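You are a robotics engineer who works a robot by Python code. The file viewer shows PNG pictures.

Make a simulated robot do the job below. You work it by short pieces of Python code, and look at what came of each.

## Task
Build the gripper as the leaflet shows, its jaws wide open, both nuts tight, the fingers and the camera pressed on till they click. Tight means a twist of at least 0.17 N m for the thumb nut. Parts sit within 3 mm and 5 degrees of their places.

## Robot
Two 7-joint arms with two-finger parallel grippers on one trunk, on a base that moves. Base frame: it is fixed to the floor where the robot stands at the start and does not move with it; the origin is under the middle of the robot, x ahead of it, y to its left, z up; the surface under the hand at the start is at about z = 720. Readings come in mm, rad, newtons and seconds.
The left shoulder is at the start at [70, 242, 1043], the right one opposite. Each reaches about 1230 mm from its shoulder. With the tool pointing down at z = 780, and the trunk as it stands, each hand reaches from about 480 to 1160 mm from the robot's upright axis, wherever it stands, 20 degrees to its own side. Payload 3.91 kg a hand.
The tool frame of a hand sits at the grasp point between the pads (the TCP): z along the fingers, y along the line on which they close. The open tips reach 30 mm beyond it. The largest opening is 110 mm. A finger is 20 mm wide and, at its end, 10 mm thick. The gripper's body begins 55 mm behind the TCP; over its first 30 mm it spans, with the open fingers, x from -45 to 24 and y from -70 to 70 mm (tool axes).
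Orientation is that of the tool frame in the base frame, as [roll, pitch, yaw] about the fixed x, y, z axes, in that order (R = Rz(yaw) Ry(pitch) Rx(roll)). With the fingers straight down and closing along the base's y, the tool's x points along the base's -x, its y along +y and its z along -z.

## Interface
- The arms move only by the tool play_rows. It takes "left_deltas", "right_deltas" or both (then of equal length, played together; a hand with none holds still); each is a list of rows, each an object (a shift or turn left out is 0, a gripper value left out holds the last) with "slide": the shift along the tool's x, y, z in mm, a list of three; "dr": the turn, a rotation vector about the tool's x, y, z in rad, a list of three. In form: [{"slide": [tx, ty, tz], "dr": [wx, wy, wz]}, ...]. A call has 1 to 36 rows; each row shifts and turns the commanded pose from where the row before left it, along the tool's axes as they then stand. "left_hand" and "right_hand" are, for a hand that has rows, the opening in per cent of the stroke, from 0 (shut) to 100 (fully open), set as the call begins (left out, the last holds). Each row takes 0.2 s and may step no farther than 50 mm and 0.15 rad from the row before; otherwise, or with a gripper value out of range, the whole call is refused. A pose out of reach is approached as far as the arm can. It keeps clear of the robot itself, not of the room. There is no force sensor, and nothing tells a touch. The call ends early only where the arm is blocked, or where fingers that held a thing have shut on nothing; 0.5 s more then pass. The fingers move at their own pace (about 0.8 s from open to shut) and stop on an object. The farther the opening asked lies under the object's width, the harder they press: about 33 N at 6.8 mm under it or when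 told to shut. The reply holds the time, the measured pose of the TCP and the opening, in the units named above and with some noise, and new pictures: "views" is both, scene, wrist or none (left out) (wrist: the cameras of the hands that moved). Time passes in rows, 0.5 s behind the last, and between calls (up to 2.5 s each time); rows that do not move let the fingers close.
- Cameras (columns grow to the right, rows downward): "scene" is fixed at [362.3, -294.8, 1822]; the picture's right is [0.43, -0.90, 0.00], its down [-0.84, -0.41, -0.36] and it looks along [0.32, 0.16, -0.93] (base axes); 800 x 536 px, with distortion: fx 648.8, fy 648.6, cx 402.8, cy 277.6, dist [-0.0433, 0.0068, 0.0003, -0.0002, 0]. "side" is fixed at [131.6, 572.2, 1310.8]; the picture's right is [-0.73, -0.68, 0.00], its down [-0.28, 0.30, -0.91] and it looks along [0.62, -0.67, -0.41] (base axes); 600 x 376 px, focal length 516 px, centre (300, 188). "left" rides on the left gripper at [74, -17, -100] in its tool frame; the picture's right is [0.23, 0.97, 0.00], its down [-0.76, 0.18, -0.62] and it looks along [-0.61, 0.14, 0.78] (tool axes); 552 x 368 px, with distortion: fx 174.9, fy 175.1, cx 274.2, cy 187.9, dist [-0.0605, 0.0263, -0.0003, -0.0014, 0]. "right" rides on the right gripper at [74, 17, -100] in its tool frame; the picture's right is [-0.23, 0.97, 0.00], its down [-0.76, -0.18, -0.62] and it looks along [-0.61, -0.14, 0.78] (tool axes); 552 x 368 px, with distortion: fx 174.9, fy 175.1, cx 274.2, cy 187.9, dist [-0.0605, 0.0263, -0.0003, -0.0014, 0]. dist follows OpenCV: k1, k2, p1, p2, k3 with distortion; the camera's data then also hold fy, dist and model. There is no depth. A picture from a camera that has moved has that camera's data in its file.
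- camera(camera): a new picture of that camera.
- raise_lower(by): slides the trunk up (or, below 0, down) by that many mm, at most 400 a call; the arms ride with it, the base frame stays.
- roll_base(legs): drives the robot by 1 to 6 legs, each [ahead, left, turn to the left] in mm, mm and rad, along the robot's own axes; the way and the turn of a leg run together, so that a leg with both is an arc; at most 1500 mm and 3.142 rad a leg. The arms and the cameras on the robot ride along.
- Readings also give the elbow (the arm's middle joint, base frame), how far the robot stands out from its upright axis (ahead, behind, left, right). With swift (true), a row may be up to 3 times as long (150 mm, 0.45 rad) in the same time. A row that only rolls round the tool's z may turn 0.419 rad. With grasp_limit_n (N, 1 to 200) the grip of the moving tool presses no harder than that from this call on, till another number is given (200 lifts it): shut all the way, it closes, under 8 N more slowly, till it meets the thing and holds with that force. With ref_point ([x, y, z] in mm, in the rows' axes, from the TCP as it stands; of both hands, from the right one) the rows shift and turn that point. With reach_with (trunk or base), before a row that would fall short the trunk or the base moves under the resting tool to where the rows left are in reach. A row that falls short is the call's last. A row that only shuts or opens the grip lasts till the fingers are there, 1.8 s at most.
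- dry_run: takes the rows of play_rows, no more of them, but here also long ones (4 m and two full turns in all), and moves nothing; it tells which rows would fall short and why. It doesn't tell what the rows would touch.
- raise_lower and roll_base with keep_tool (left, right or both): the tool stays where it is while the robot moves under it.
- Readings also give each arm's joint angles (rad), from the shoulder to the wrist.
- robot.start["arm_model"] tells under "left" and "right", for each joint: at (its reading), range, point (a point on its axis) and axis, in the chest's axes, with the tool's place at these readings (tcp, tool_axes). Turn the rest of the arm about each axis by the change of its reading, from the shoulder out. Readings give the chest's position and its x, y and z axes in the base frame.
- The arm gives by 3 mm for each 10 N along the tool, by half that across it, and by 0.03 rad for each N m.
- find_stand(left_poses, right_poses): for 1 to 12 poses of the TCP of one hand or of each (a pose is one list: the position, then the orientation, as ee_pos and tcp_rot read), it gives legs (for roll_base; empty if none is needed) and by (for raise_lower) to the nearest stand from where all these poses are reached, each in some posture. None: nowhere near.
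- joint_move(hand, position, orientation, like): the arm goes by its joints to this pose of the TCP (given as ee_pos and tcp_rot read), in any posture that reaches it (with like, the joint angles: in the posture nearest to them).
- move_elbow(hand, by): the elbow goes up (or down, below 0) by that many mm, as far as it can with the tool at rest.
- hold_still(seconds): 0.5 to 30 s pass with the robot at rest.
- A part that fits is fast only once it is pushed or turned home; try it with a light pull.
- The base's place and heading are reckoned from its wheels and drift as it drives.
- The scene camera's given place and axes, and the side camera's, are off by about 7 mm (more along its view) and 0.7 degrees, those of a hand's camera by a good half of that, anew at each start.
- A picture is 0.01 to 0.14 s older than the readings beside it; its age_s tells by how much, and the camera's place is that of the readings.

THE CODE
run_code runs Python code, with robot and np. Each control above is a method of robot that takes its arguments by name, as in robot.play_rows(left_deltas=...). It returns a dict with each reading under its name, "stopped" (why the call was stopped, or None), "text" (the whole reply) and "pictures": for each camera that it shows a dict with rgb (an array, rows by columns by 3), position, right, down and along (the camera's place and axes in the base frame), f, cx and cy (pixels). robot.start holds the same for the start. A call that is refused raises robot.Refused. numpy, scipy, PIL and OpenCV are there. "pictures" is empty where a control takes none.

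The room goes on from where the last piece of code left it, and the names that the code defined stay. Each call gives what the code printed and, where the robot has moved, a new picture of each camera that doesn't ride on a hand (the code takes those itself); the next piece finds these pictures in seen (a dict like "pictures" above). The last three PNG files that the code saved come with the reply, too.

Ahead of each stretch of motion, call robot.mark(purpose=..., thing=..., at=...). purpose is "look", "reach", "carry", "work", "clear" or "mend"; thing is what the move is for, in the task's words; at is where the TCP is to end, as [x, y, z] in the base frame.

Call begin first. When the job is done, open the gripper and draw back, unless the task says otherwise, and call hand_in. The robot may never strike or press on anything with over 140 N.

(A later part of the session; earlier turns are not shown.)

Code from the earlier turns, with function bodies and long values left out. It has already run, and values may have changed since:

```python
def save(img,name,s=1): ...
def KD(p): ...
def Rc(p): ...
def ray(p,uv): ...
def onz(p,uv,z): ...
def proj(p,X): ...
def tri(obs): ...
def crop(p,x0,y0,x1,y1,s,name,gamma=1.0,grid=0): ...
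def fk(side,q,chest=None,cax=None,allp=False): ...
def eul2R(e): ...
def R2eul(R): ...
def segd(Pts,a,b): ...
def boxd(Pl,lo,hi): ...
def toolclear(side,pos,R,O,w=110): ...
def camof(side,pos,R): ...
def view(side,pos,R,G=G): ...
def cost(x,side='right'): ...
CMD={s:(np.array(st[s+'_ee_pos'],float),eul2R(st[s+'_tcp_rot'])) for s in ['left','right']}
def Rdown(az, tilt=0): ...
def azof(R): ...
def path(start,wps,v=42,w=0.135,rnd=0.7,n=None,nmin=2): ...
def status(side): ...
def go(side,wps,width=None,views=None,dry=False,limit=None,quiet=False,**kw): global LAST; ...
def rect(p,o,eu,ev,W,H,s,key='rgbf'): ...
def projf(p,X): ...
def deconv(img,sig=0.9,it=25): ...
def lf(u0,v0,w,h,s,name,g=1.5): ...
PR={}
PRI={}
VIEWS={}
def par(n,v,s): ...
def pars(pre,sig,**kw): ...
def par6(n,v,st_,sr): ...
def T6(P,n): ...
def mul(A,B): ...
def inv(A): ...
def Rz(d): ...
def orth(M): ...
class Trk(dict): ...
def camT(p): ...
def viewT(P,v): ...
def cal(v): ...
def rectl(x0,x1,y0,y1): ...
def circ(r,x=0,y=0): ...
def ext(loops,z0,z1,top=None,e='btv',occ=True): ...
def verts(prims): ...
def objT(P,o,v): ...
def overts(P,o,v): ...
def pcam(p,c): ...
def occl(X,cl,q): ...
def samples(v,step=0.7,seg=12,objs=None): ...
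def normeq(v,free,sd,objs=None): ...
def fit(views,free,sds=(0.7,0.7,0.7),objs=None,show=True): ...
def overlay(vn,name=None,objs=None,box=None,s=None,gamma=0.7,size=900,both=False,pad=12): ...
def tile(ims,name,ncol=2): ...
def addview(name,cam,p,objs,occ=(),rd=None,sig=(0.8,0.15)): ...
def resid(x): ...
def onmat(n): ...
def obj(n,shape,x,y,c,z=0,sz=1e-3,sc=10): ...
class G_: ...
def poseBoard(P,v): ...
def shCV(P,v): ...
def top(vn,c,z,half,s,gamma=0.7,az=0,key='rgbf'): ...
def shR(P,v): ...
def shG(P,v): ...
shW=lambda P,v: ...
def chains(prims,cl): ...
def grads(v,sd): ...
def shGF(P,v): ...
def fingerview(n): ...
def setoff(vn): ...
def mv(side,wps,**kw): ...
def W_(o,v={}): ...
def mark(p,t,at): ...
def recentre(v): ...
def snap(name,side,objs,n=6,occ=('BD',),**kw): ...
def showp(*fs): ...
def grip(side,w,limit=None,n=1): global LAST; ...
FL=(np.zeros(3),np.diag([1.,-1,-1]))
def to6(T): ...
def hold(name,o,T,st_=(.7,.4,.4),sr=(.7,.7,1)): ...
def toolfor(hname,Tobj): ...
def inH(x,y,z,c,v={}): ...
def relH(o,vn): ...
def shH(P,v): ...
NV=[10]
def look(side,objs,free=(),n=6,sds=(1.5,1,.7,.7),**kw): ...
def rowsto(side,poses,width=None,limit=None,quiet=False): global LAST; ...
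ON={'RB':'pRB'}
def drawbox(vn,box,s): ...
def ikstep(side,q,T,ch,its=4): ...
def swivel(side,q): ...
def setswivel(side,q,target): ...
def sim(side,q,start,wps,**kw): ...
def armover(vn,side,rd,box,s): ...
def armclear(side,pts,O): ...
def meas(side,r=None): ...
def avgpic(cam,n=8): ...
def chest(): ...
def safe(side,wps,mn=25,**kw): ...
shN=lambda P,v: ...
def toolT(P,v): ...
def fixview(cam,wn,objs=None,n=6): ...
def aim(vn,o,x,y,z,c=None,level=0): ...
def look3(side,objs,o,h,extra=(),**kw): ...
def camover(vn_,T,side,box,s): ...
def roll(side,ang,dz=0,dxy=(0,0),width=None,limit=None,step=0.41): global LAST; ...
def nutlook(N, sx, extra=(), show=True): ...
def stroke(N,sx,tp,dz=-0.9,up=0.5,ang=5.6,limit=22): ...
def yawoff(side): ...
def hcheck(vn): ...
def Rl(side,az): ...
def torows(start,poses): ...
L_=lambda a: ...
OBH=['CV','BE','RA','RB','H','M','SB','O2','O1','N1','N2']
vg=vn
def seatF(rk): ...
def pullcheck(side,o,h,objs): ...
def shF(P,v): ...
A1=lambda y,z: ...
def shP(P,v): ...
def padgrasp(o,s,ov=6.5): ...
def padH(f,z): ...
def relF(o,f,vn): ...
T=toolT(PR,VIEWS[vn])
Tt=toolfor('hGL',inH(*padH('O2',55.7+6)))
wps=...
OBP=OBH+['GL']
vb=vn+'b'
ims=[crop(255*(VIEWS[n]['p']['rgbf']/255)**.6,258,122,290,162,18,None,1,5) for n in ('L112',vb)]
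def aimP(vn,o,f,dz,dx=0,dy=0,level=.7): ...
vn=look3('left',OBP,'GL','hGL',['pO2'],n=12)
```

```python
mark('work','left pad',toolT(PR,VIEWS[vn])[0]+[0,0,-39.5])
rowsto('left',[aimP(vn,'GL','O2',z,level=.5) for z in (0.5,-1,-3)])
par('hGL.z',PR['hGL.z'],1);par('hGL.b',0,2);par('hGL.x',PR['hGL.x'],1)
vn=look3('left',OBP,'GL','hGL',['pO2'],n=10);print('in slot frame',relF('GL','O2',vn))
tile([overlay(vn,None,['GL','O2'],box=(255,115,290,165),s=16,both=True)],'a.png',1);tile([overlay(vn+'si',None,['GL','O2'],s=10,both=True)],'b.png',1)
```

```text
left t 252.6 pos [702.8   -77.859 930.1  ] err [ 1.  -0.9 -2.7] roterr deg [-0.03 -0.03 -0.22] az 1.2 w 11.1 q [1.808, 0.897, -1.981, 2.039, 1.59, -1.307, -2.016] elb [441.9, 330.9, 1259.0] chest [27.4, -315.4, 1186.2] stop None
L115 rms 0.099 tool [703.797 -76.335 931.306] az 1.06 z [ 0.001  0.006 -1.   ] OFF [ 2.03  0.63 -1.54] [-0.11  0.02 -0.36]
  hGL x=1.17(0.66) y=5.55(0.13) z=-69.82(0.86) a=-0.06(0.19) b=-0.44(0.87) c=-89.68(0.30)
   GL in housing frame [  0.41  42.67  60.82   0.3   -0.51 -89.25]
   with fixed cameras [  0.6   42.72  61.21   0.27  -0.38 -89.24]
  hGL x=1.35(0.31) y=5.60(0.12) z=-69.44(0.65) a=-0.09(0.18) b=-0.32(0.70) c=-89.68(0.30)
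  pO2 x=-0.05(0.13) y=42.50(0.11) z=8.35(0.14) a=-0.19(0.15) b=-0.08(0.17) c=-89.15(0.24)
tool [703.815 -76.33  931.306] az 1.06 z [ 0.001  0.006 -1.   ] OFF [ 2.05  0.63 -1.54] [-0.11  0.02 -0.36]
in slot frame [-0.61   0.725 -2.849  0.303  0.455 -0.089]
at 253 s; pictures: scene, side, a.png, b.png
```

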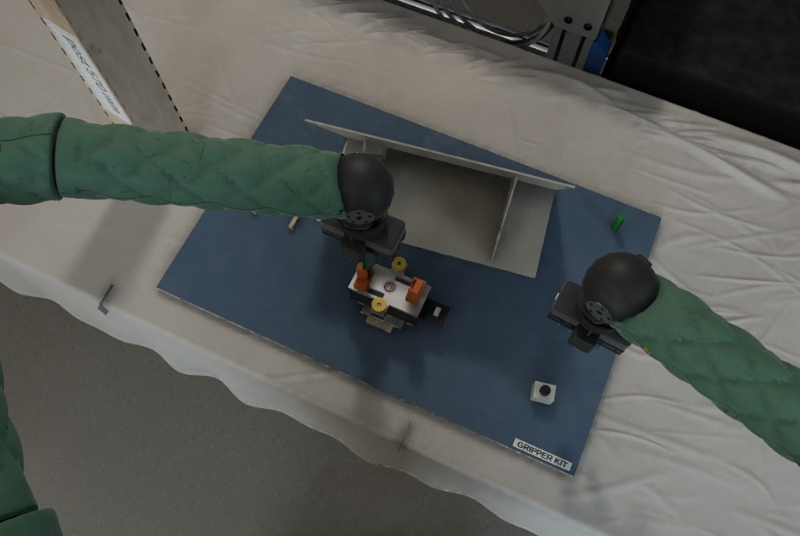

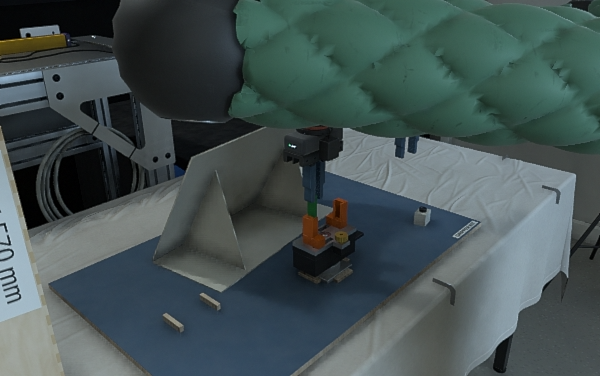

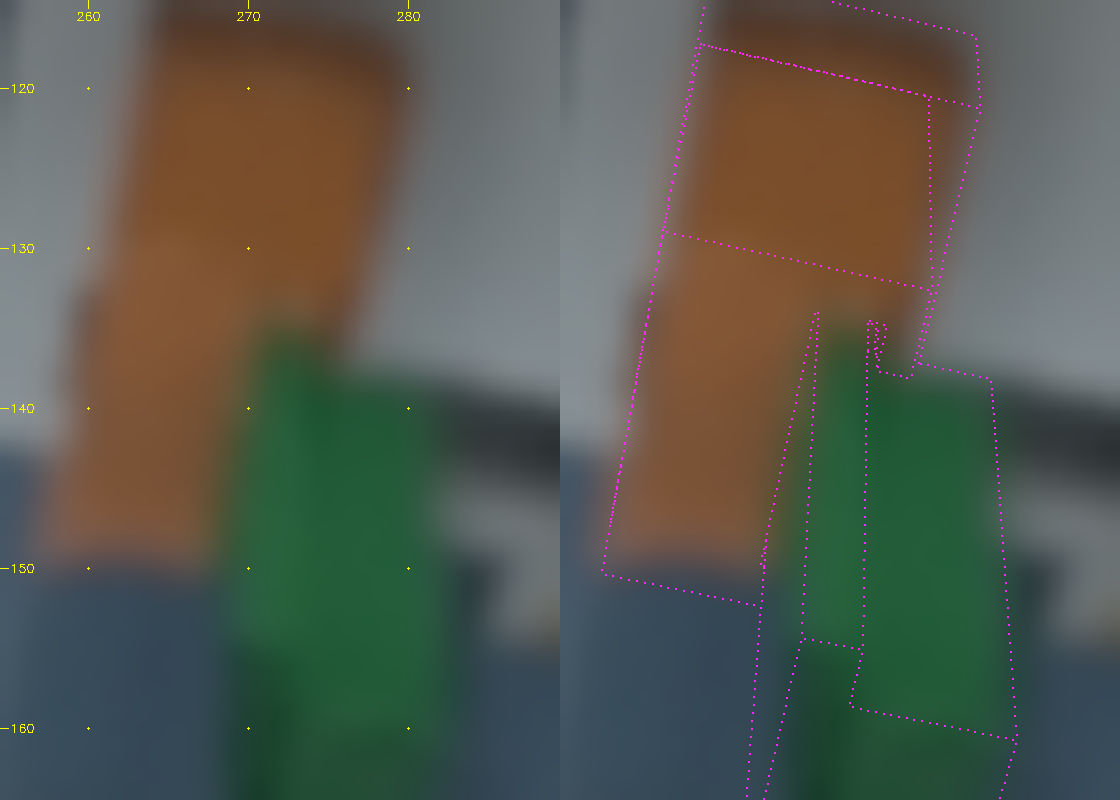

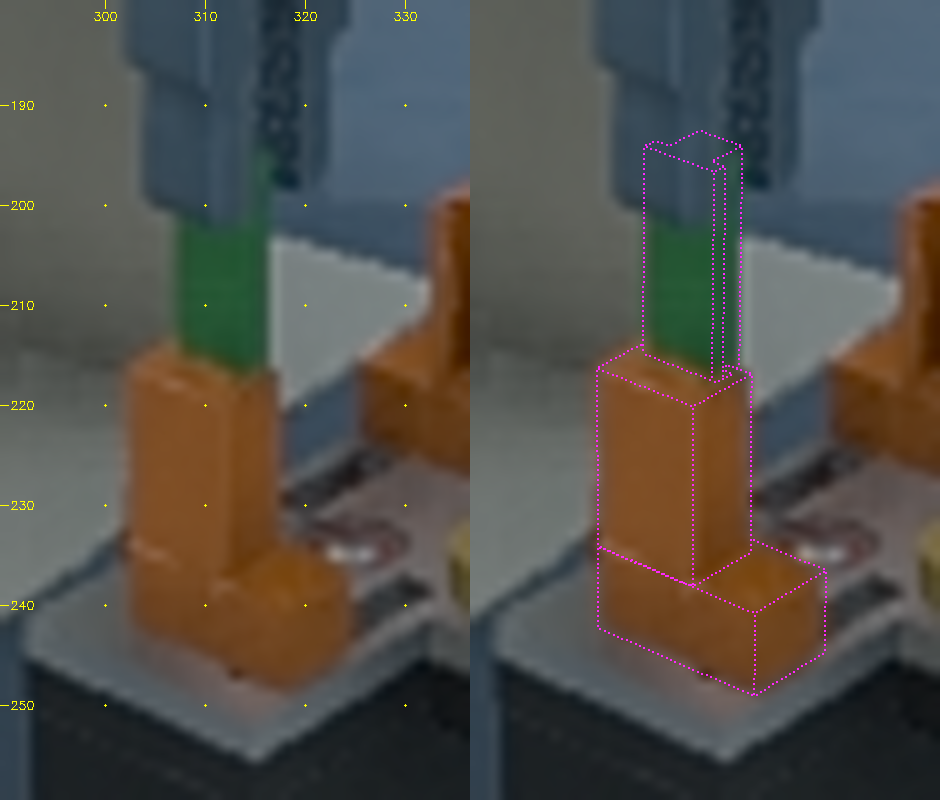

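```python
rowsto('left',[aimP(vn,'GL','O2',z,dx,0.2,level=.5) for z,dx in ((-7,0),(-14,0),(-22,0),(-29,-.3),(-33,-1),(-35,-1.8))])
vn=look3('left',OBP,'GL','hGL',['pO2','pO1'],n=10);print('in slot frame',relF('GL','O2',vn))
tile([overlay(vn,None,['GL','O2'],s=12,both=True)],'a.png',1);tile([overlay(vn+'si',None,['GL','O2'],s=10,both=True)],'b.png',1)
```

```text
left t 254.3 pos [702.699 -77.559 898.3  ] err [ 1.2 -1.8 -2.4] roterr deg [-0.01 -0.11 -0.37] az 1.1 w 11.1 q [1.763, 0.894, -1.991, 2.028, 1.55, -1.278, -2.011] elb [450.0, 326.6, 1241.6] chest [27.5, -315.5, 1186.2] stop None
L116 rms 0.102 tool [703.965 -75.991 898.433] az 1.07 z [-0.001  0.005 -1.   ] OFF [ 2.47 -0.26 -2.28] [-0.07 -0.05 -0.43]
  hGL x=0.76(0.54) y=5.54(0.13) z=-69.56(0.86) a=-0.05(0.19) b=-0.05(0.91) c=-89.70(0.30)
   GL in housing frame [  0.02  42.88  28.2    0.21   0.01 -89.26]
   with fixed cameras [  0.32  42.85  28.1    0.21  -0.14 -89.25]
  hGL x=0.91(0.53) y=5.53(0.13) z=-69.61(0.82) a=-0.05(0.19) b=-0.27(0.91) c=-89.70(0.30)
  pO2 x=0.10(0.13) y=43.08(0.10) z=8.50(0.15) a=-0.05(0.17) b=-0.15(0.16) c=-89.34(0.23)
  pO1 x=0.16(0.13) y=-44.57(0.13) z=8.75(0.11) a=-0.01(0.17) b=0.24(0.17) c=89.67(0.30)
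tool [704.199 -76.006 898.388] az 1.07 z [-0.002  0.004 -1.   ] OFF [ 2.7  -0.27 -2.32] [-0.07  0.02 -0.43]
in slot frame [ -0.335   0.269 -36.101  -0.009   0.257   0.09 ]
at 254 s; pictures: scene, side, a.png, b.png
```

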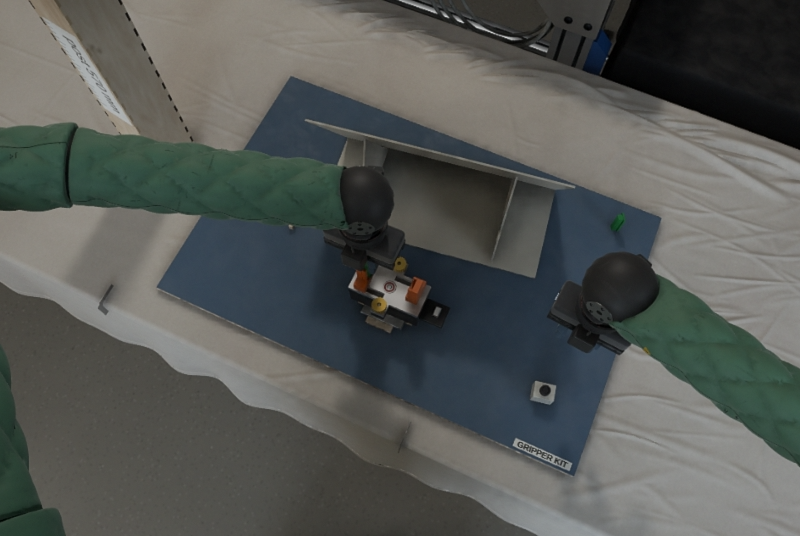

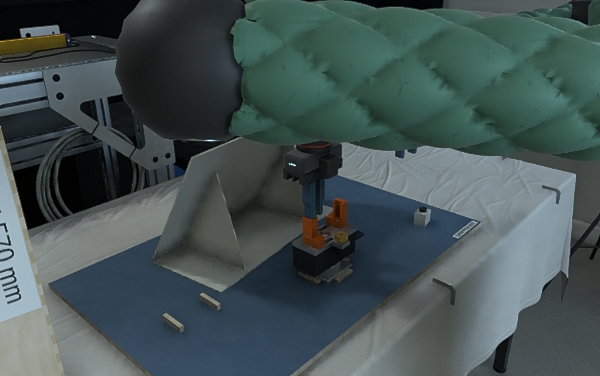

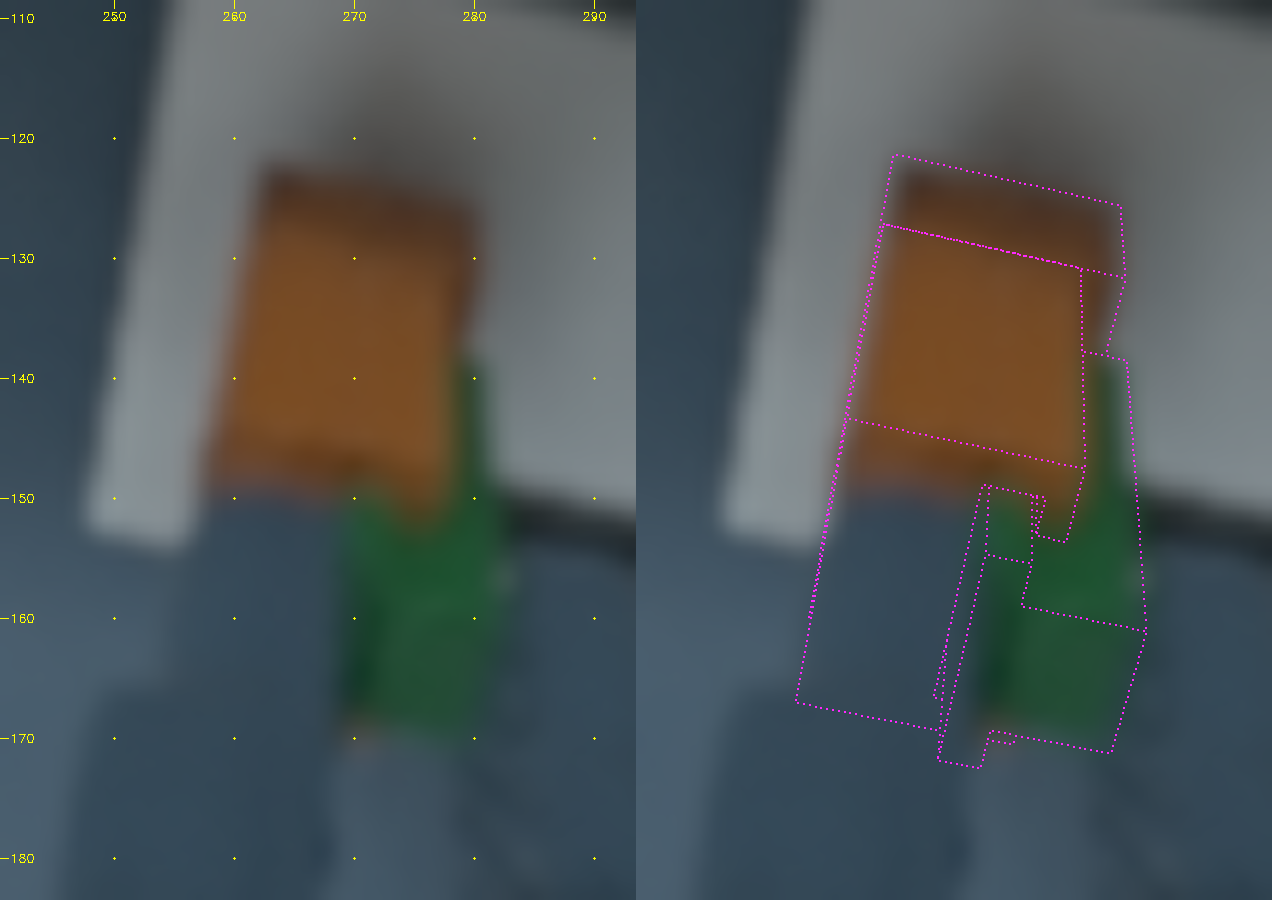

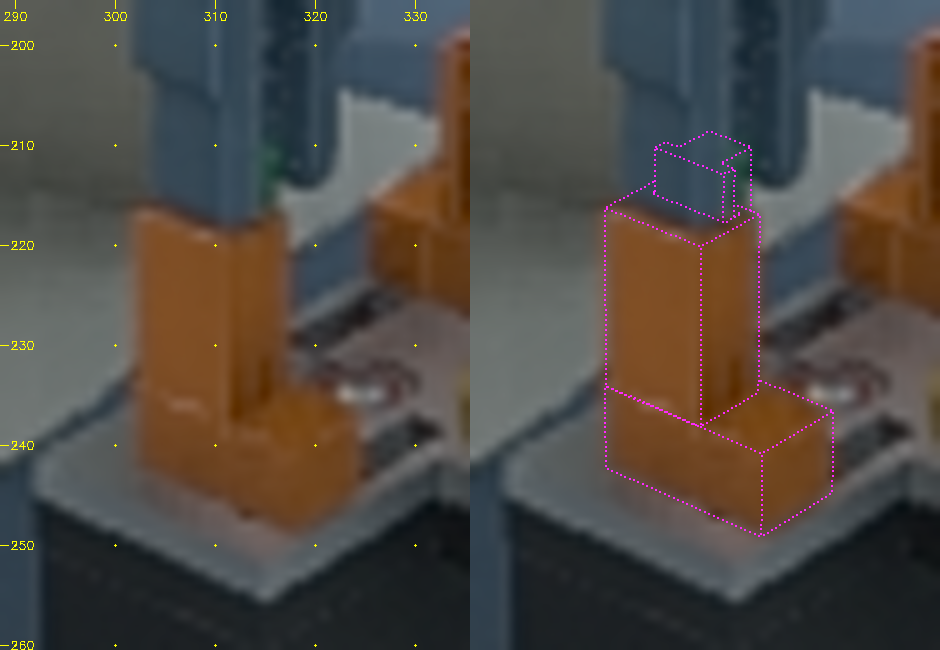

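```python
mark('work','left pad and jaw',toolT(PR,VIEWS[vn])[0]+[0,2,-1.8])
p,R=CMD['left'];rowsto('left',[(p+d,R) for d in ([-.1,1.1,0],[-.2,2.2,-.3],[-.2,2.3,-1.1],[-.2,2.3,-1.9])])
vn=look3('left',OBP,'GL','hGL',['pO2','pO1'],n=10);fit([vn,vn+'sc',vn+'si'],[vn,'pO2','pO1','hGL','H'],sds=(1.5,1,1,.7,.7));print('in slot frame',relF('GL','O2',vn));setoff(vn)
```

```text
left t 255.4 pos [703.287 -74.357 897.3  ] err [ 2.  -0.9 -1.5] roterr deg [-0.01 -0.11 -0.37] az 1.1 w 11.1 q [1.782, 0.894, -2.011, 2.03, 1.557, -1.269, -2.014] elb [447.2, 325.3, 1246.3] chest [28.0, -315.8, 1182.2] stop None
L117 rms 0.103 tool [703.756 -73.638 897.509] az 1.08 z [-0.002  0.004 -1.   ] OFF [ 2.46 -0.2  -1.3 ] [-0.08  0.01 -0.42]
  hGL x=1.10(0.70) y=5.53(0.14) z=-69.57(0.89) a=-0.05(0.19) b=-0.02(1.17) c=-89.70(0.30)
   GL in housing frame [  0.11  45.21  27.26   0.2    0.1  -89.24]
   with fixed cameras [ -0.14  45.23  27.09   0.2    0.1  -89.25]
  hGL x=0.86(0.57) y=5.52(0.13) z=-69.74(0.85) a=-0.04(0.19) b=-0.01(1.02) c=-89.71(0.30)
  pO2 x=0.01(0.13) y=44.98(0.11) z=8.45(0.15) a=-0.10(0.17) b=-0.08(0.16) c=-89.35(0.24)
  pO1 x=0.23(0.13) y=-44.50(0.13) z=8.75(0.10) a=0.05(0.17) b=0.16(0.17) c=89.48(0.30)
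tool [703.757 -73.615 897.511] az 1.08 z [-0.002  0.004 -1.   ] OFF [ 2.46 -0.18 -1.3 ] [-0.09  0.01 -0.42]
rms {'L117': 0.099, 'L117sc': 0.109, 'L117si': 0.117} last step 0.04 hGL.b
  L117 x=2.07(0.09) y=1.54(0.08) z=-1.71(0.05) a=-0.04(0.01) b=0.10(0.03) c=-0.10(0.01) w=11.10(1.00)
  pO2 x=0.05(0.14) y=45.05(0.11) z=8.43(0.15) a=-0.15(0.17) b=-0.10(0.16) c=-89.34(0.24)
  pO1 x=0.30(0.14) y=-44.44(0.13) z=8.72(0.12) a=0.06(0.17) b=0.11(0.18) c=89.48(0.30)
  hGL x=0.85(0.56) y=5.52(0.13) z=-69.73(0.85) a=-0.04(0.19) b=-0.07(1.01) c=-89.71(0.30)
  H x=704.88(0.05) y=-113.04(0.07) z=70.89(0.07) a=-0.00(0.00) b=-0.00(0.00) c=0.62(0.06)
in slot frame [ -0.71   -0.159 -37.086  -0.093   0.363   0.098]
tool [703.596 -73.656 897.57 ] az 1.08 z [-0.001  0.004 -1.   ] OFF [ 2.3  -0.22 -1.24] [-0.08 -0.04 -0.42]
at 256 s; pictures: scene, side
```

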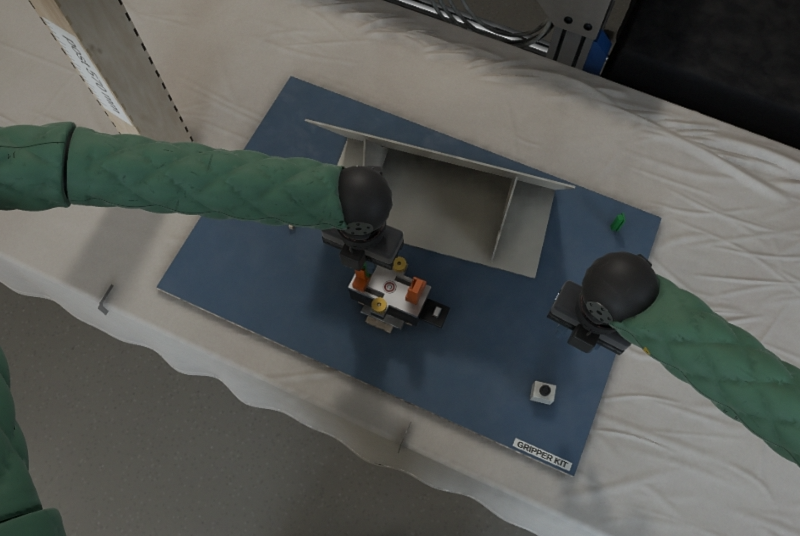

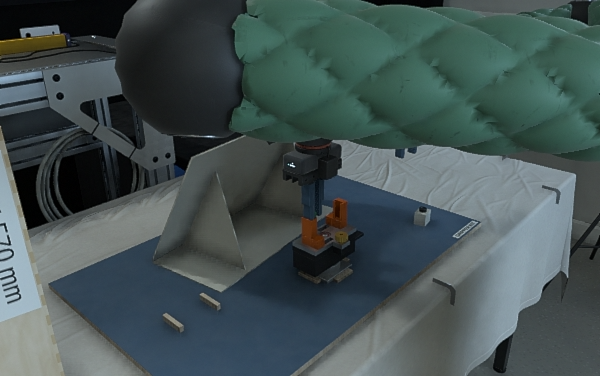

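```python
T=toolT(PR,VIEWS[vn]);park=np.array([672,125,955])
mark('clear','left pad',park)
grip('left',26,limit=200)
par6('pGL',[0,44.8,26.6,0,0,-89.3],[.5,.7,1.5],1);ON['GL']='pGL'
vn=look('left',OBP,['pGL','pO2'],on=ON);sn=fixview('scene',vn);dn=fixview('side',vn)
fit([vn,sn,dn],[vn,'pGL','pO2'],sds=(1.5,1,.7,.7))
tile([overlay(vn,None,['GL','O2'],s=12,both=True)],'a.png',1)
wps=[(T[0]+[0,0,30],T[1],20),(T[0]+[-5,35,52],T[1]),(park,Rdown(25))]
safe('left',wps)
mv('left',wps)
vn=look('left',OBP+['W1','W2'],[],on=ON);sn=fixview('scene',vn);dn=fixview('side',vn)
fit([vn,sn,dn],[vn,'pGL','pO2','pO1'],sds=(1.5,1,.7,.7))
tile([overlay(n,None,['GL','O2','O1'],s=8,both=True) for n in (sn,dn)],'b.png',1);crop(VIEWS[vn]['p'],0,0,552,368,2,'c.png',.7);
```

```text
left t 256.3 pos [703.587 -74.256 897.1  ] err [ 2.3 -0.8 -1.7] roterr deg [-0.07 -0.11 -0.37] az 1.1 w 26.2 q [1.78, 0.894, -2.011, 2.028, 1.559, -1.269, -2.016] elb [447.2, 325.3, 1246.3] chest [28.0, -315.9, 1182.2] stop None
L118 rms 0.099 tool [703.921 -73.539 897.369] az 1.08 z [-0.003  0.004 -1.   ] OFF [ 2.62 -0.11 -1.44] [-0.12  0.04 -0.43]
  pGL x=-0.18(0.44) y=45.42(0.29) z=26.46(0.92) a=-0.48(0.38) b=0.04(0.67) c=-89.49(0.79)
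  pO2 x=0.08(0.15) y=45.38(0.14) z=8.49(0.19) a=-0.15(0.17) b=-0.12(0.16) c=-89.47(0.28)
rms {'L118': 0.099, 'L118sc': 0.109, 'L118si': 0.116} last step 0.02 pGL.z
  L118 x=2.08(0.06) y=1.52(0.05) z=-1.68(0.04) a=-0.05(0.01) b=0.13(0.02) c=-0.11(0.01) w=26.20(1.00)
  pGL x=-0.06(0.40) y=45.47(0.28) z=26.93(0.68) a=-0.48(0.38) b=0.25(0.61) c=-89.46(0.79)
  pO2 x=0.08(0.13) y=45.35(0.11) z=8.52(0.15) a=-0.21(0.17) b=-0.08(0.15) c=-89.50(0.23)
8 rows, clear [190. 127. 188.  51.] margins [1.06 1.3  0.54 0.45 1.25 0.61 0.93] q7 end -1.94
left t 258.3 pos [668.725 124.112 953.   ] err [-0.7 -1.  -3.4] roterr deg [-0.43  0.21 -0.11] az 25.3 w 26.3 q [1.904, 1.255, -2.026, 2.042, 1.597, -1.396, -1.941] elb [281.0, 427.7, 1232.0] chest [27.1, -314.1, 1182.4] stop None
L119 rms 0.093 tool [672.766 125.459 953.086] az 25.19 z [-0.002 -0.007 -1.   ] OFF [ 3.39  0.35 -3.36] [-0.53  0.14 -0.24]
rms {'L119': 0.093, 'L119sc': 0.105, 'L119si': 0.102} last step 0.04 pO2.z
  L119 x=3.26(0.18) y=1.12(0.09) z=-1.81(0.09) a=-0.05(0.02) b=0.02(0.04) c=-0.20(0.02) w=26.30(1.00)
  pGL x=-0.16(0.40) y=44.79(0.45) z=26.54(0.39) a=-0.57(0.60) b=-0.49(0.54) c=-89.31(0.88)
  pO2 x=-0.08(0.15) y=44.97(0.14) z=8.19(0.14) a=-0.06(0.16) b=0.02(0.17) c=-89.50(0.25)
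  pO1 x=0.13(0.23) y=-44.58(0.22) z=8.48(0.17) a=-0.20(0.29) b=0.28(0.32) c=90.17(0.52)
at 258 s; pictures: scene, side, a.png, b.png, c.png
```

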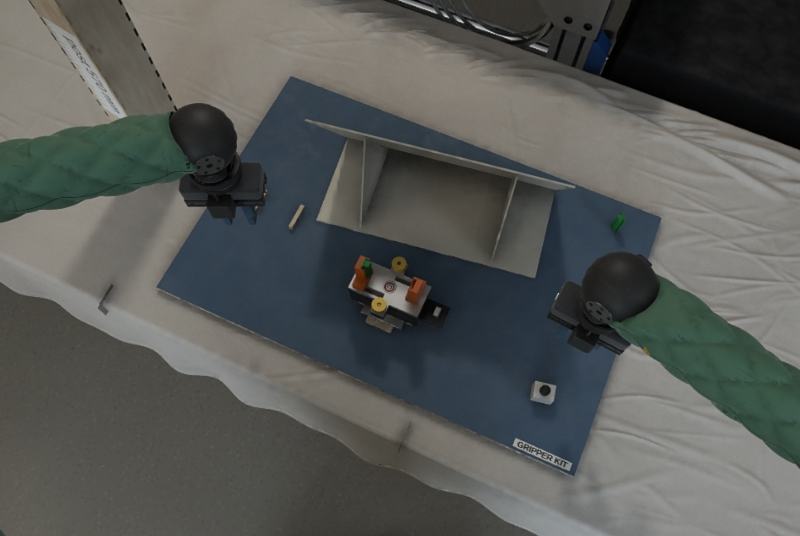

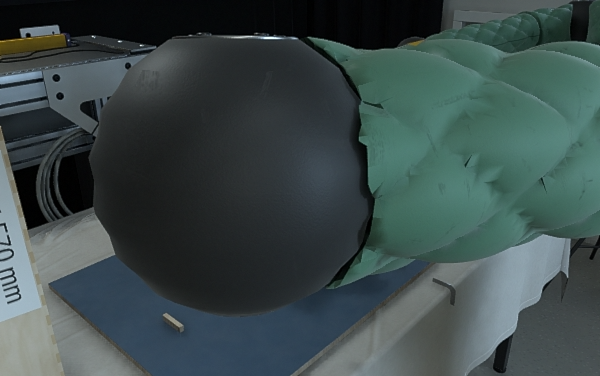

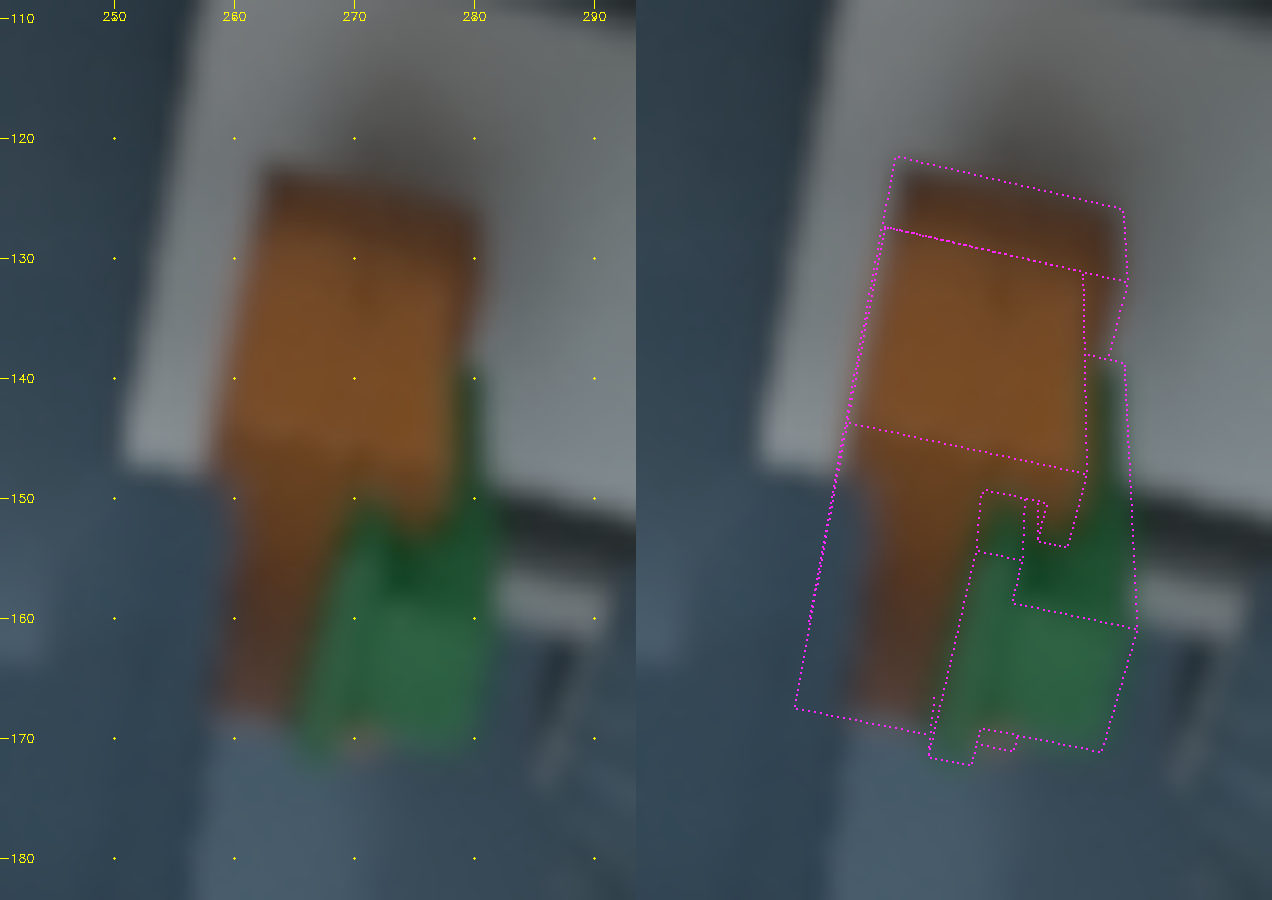

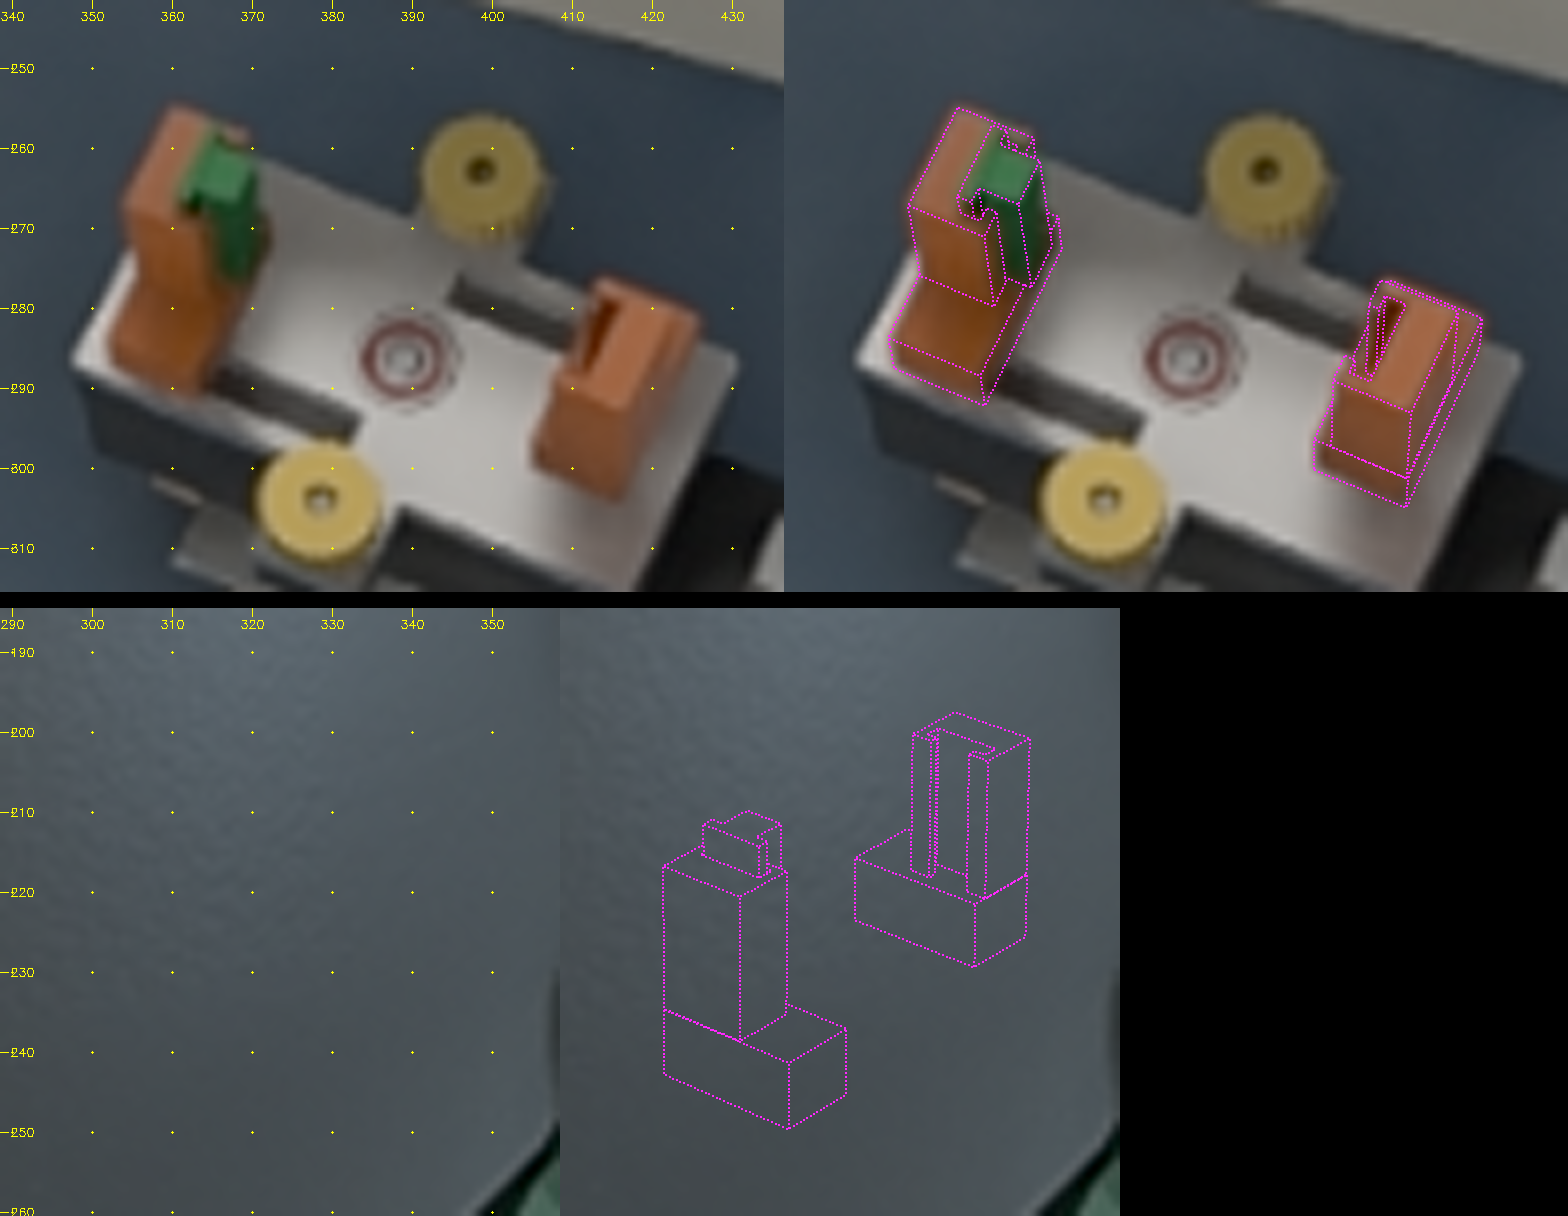

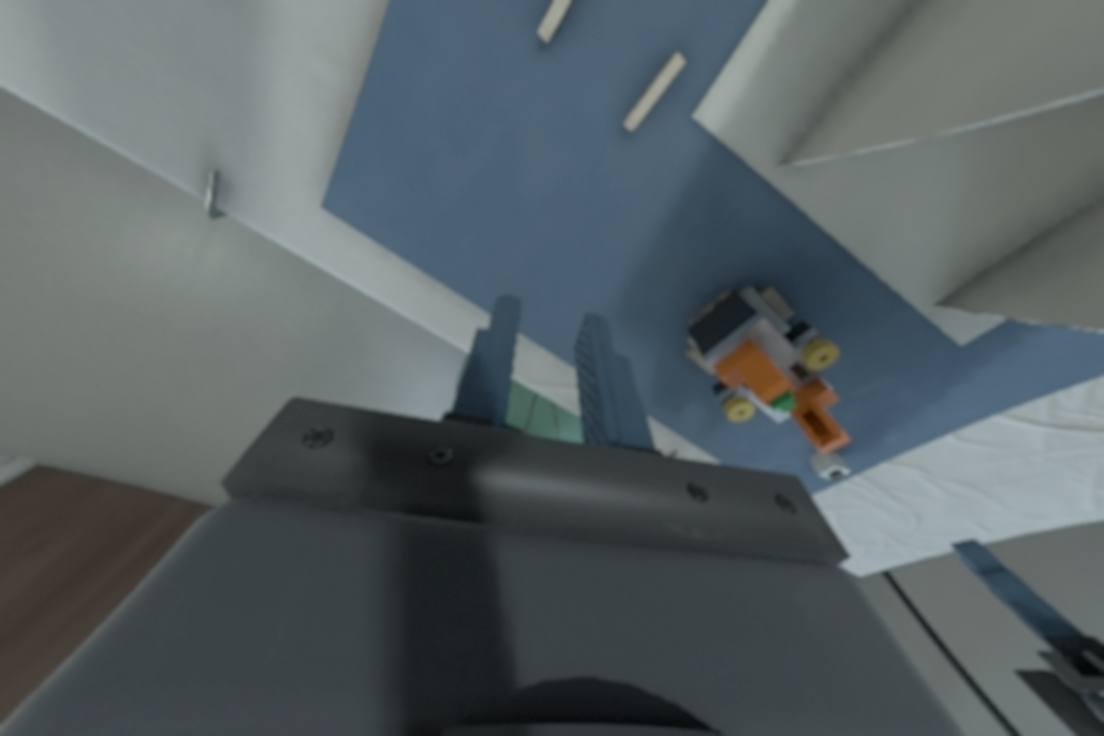

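```python
LP=vn
t,Rg=padgrasp('GR',-90,7)
wps=[(np.array([860,-452,885]),Rdown(15)),(t+[-25,-5,30],Rg),(t+[0,0,17],Rg)]
safe('right',wps+[(t,Rg)])
mv('right',wps+[(t,Rg)],dry=True)
mark('reach','right pad',t)
mv('right',wps)
vn=look('right',['GR'],[],on=ON);sn=fixview('scene',vn)
crop(VIEWS[vn]['p'],0,0,552,368,2,'b.png',.7)
tile([overlay(vn,None,['GR'],s=12,both=True)],'a.png',1)
print(to6(mul(inv(W_('GR')),mul(toolT(PR,VIEWS[vn]),FL))))
```

```text
10 rows, clear [742.  73. 729.  43.] margins [1.45 0.76 0.91 0.58 1.2  0.53 1.72] q7 end 0.14
10 rows; clear 44.11494177031348
every row is in reach
right t 261.3 pos [1014.372 -434.565  815.4  ] err [-1.1 -0.2 -0.3] roterr deg [-0.03 -0.05 -0.02] az 29.6 w 35.9 q [1.422, 0.372, -1.639, 1.033, -1.634, 1.388, 0.159] elb [596.9, -720.3, 1105.0] chest [28.3, -313.2, 1184.1] stop None
R120 rms 0.118 tool [1014.299 -433.233  815.316] az 29.61 z [ 0.001 -0.001 -1.   ] OFF [-1.2   1.18 -0.34] [ 0.01  0.01 -0.02]
[  7.038   1.523  85.388  -0.023   0.086 -89.988]
at 261 s; pictures: scene, side, b.png, a.png
```

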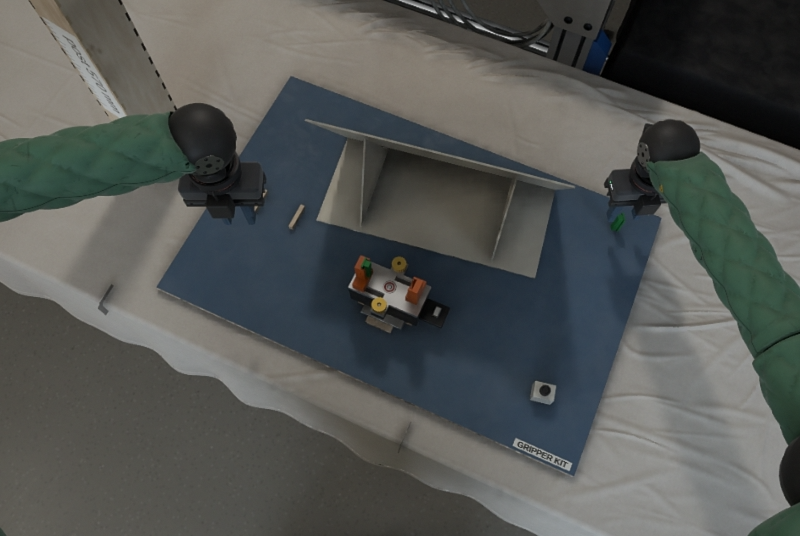

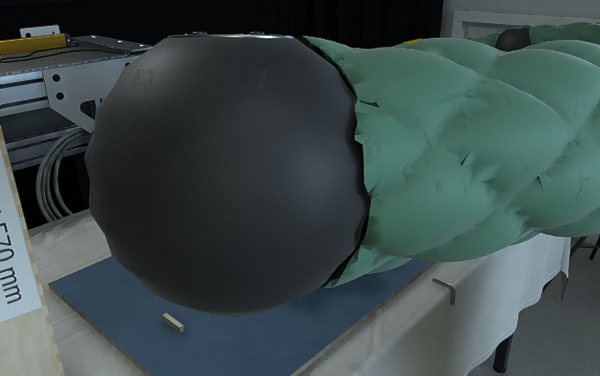

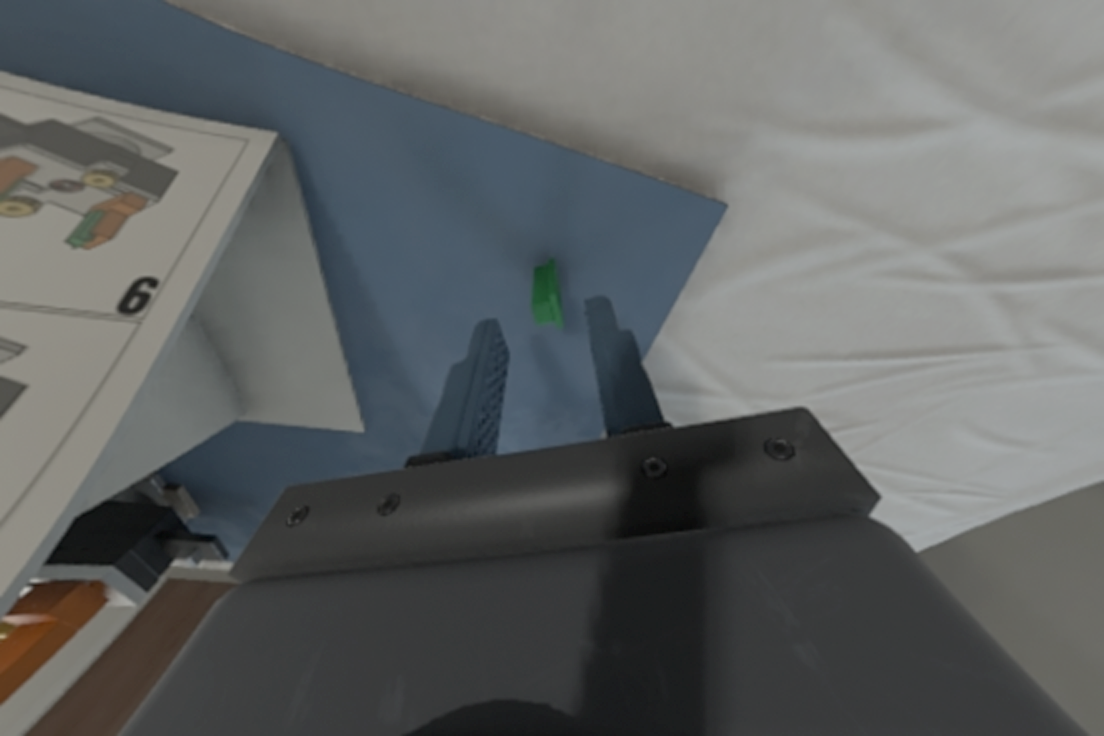

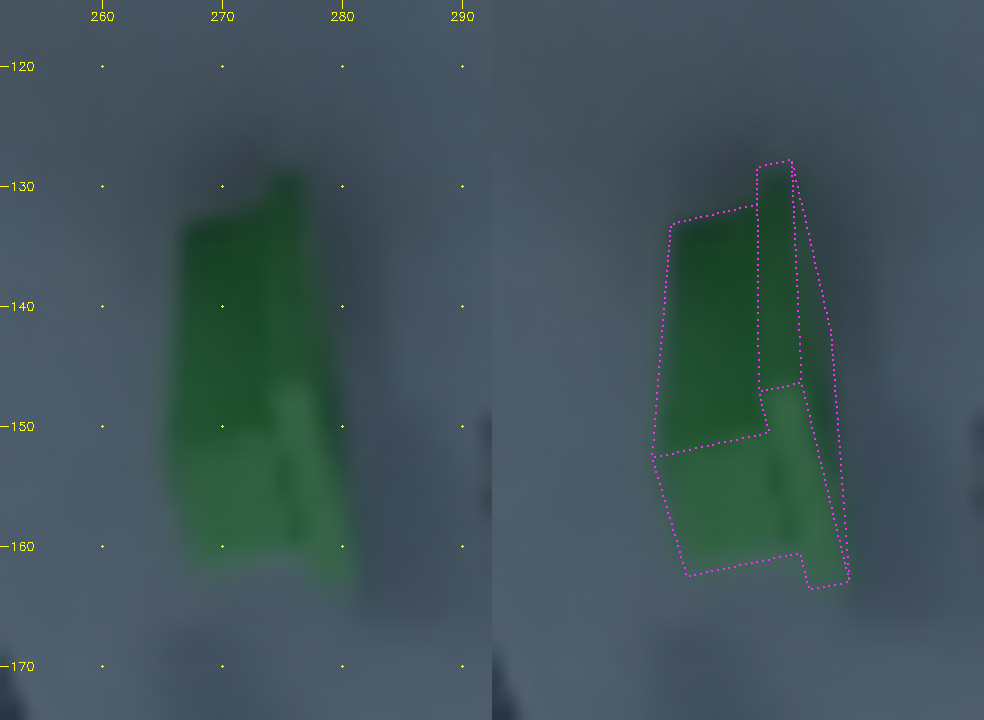

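```python
mv('right',[(t+[0,0,8],Rg),(t,Rg)],width=26,v=8)
vn=look('right',['GR'],[],on=ON,n=10)
x=to6(mul(inv(W_('GR')),mul(toolT(PR,VIEWS[vn]),FL)));print(x)
assert abs(x[0]-5.97)<1.3 and abs(x[1])<2 and 67<x[2]<70
grip('right',0,limit=15)
T=toolT(PR,VIEWS[vn]);hold('hGR','GR',T,(.7,.3,.5),(.25,1,.5));par('hGR.y',-5.97,.3);par('hGR.c',90,.4);par('hGR.a',0,.25)
NV[0]+=1;vg='R%d'%NV[0];snap(vg,'right',['GR'],n=12,held={'GR':'hGR'},on=ON);sn=fixview('scene',vg)
fit([vg,sn],[vg,'hGR'],sds=(1,1,.7,.7));setoff(vg);print(to6(W_('GR',VIEWS[vg])))
tile([overlay(vg,None,['GR'],s=10,both=True),overlay(sn,None,['GR'],s=10,both=True)],'a.png',1)
```

```text
right t 262.4 pos [1017.577 -435.853  799.9  ] err [ 0.2 -1.3  1. ] roterr deg [-0.05  0.04 -0.  ] az 29.6 w 25.9 q [1.407, 0.361, -1.641, 1.005, -1.639, 1.372, 0.143] elb [598.5, -712.6, 1096.6] chest [28.4, -313.2, 1184.2] stop None
R121 rms 0.122 tool [1017.755 -435.07   798.75 ] az 29.59 z [-0.003 -0.001 -1.   ] OFF [ 0.4  -0.48 -0.15] [-0.07  0.15 -0.02]
[  3.733  -0.574  68.822   0.163  -0.002 -90.006]
Traceback (most recent call last):
  File "code126", line 4, in <module>
    assert abs(x[0]-5.97)<1.3 and abs(x[1])<2 and 67<x[2]<70
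           ^^^^^^^^^^^^^^^^^^^^^^^^^^^^^^^^^^^^^^^^^^^^^^^^^
AssertionError
at 262 s; pictures: scene, side
```

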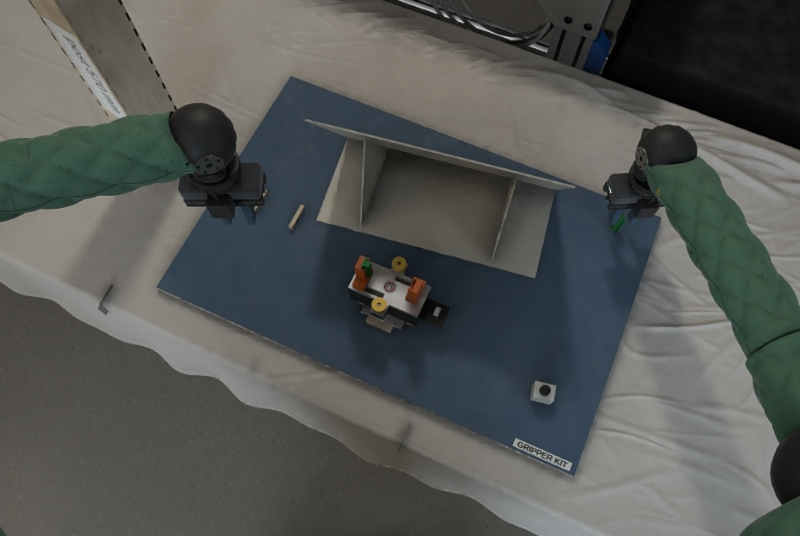

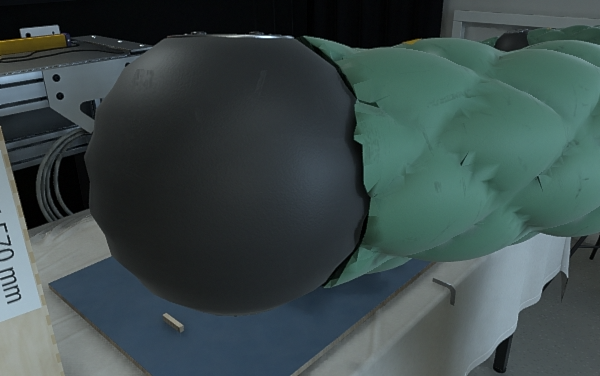

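```python
p,R=CMD['right'];d=W_('GR')[1]@[1.8,0.3,0]
rowsto('right',[(p+d,R)]*4,width=0,limit=15)
T=toolT(PR,VIEWS[vn]);T=(T[0]+d,T[1]);hold('hGR','GR',T,(.7,.3,.6),(.25,1,.5));par('hGR.y',-5.97,.3);par('hGR.c',90,.4);par('hGR.a',0,.25)
NV[0]+=1;vg='R%d'%NV[0];snap(vg,'right',['GR'],n=12,held={'GR':'hGR'},on=ON);sn=fixview('scene',vg)
fit([vg,sn],[vg,'hGR'],sds=(1,1,.7,.7));setoff(vg);print(to6(W_('GR',VIEWS[vg])))
tile([overlay(vg,None,['GR'],s=10,both=True),overlay(sn,None,['GR'],s=10,both=True)],'a.png',1)
```

```text
right t 263.7 pos [1017.77  -433.852  798.2  ] err [ 1.6 -0.7 -0.7] roterr deg [-0.15 -0.01  0.11] az 29.7 w 11.0 q [1.405, 0.361, -1.641, 1.009, -1.639, 1.37, 0.147] elb [595.9, -714.3, 1094.3] chest [28.1, -313.0, 1184.2] stop None
hGR [ -0.077  -5.536 -68.822  -0.002  -0.163  90.006]
rms {'R122': 0.129, 'R122sc': 0.126} last step 0.04 hGR.b
  R122 x=0.65(0.66) y=0.86(0.29) z=0.09(0.82) a=0.01(0.15) b=-0.05(0.15) c=0.01(0.15) w=11.00(1.00)
  hGR x=0.01(0.27) y=-5.59(0.14) z=-68.70(0.50) a=-0.01(0.23) b=-0.37(0.43) c=90.02(0.39)
tool [1017.217 -433.438  798.026] az 29.72 z [-0.    -0.002 -1.   ] OFF [ 1.02 -0.26 -0.88] [-0.1   0.03  0.1 ]
[1019.97  -438.415  729.331    0.071   -0.305  119.74 ]
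at 264 s; pictures: scene, side, a.png
```

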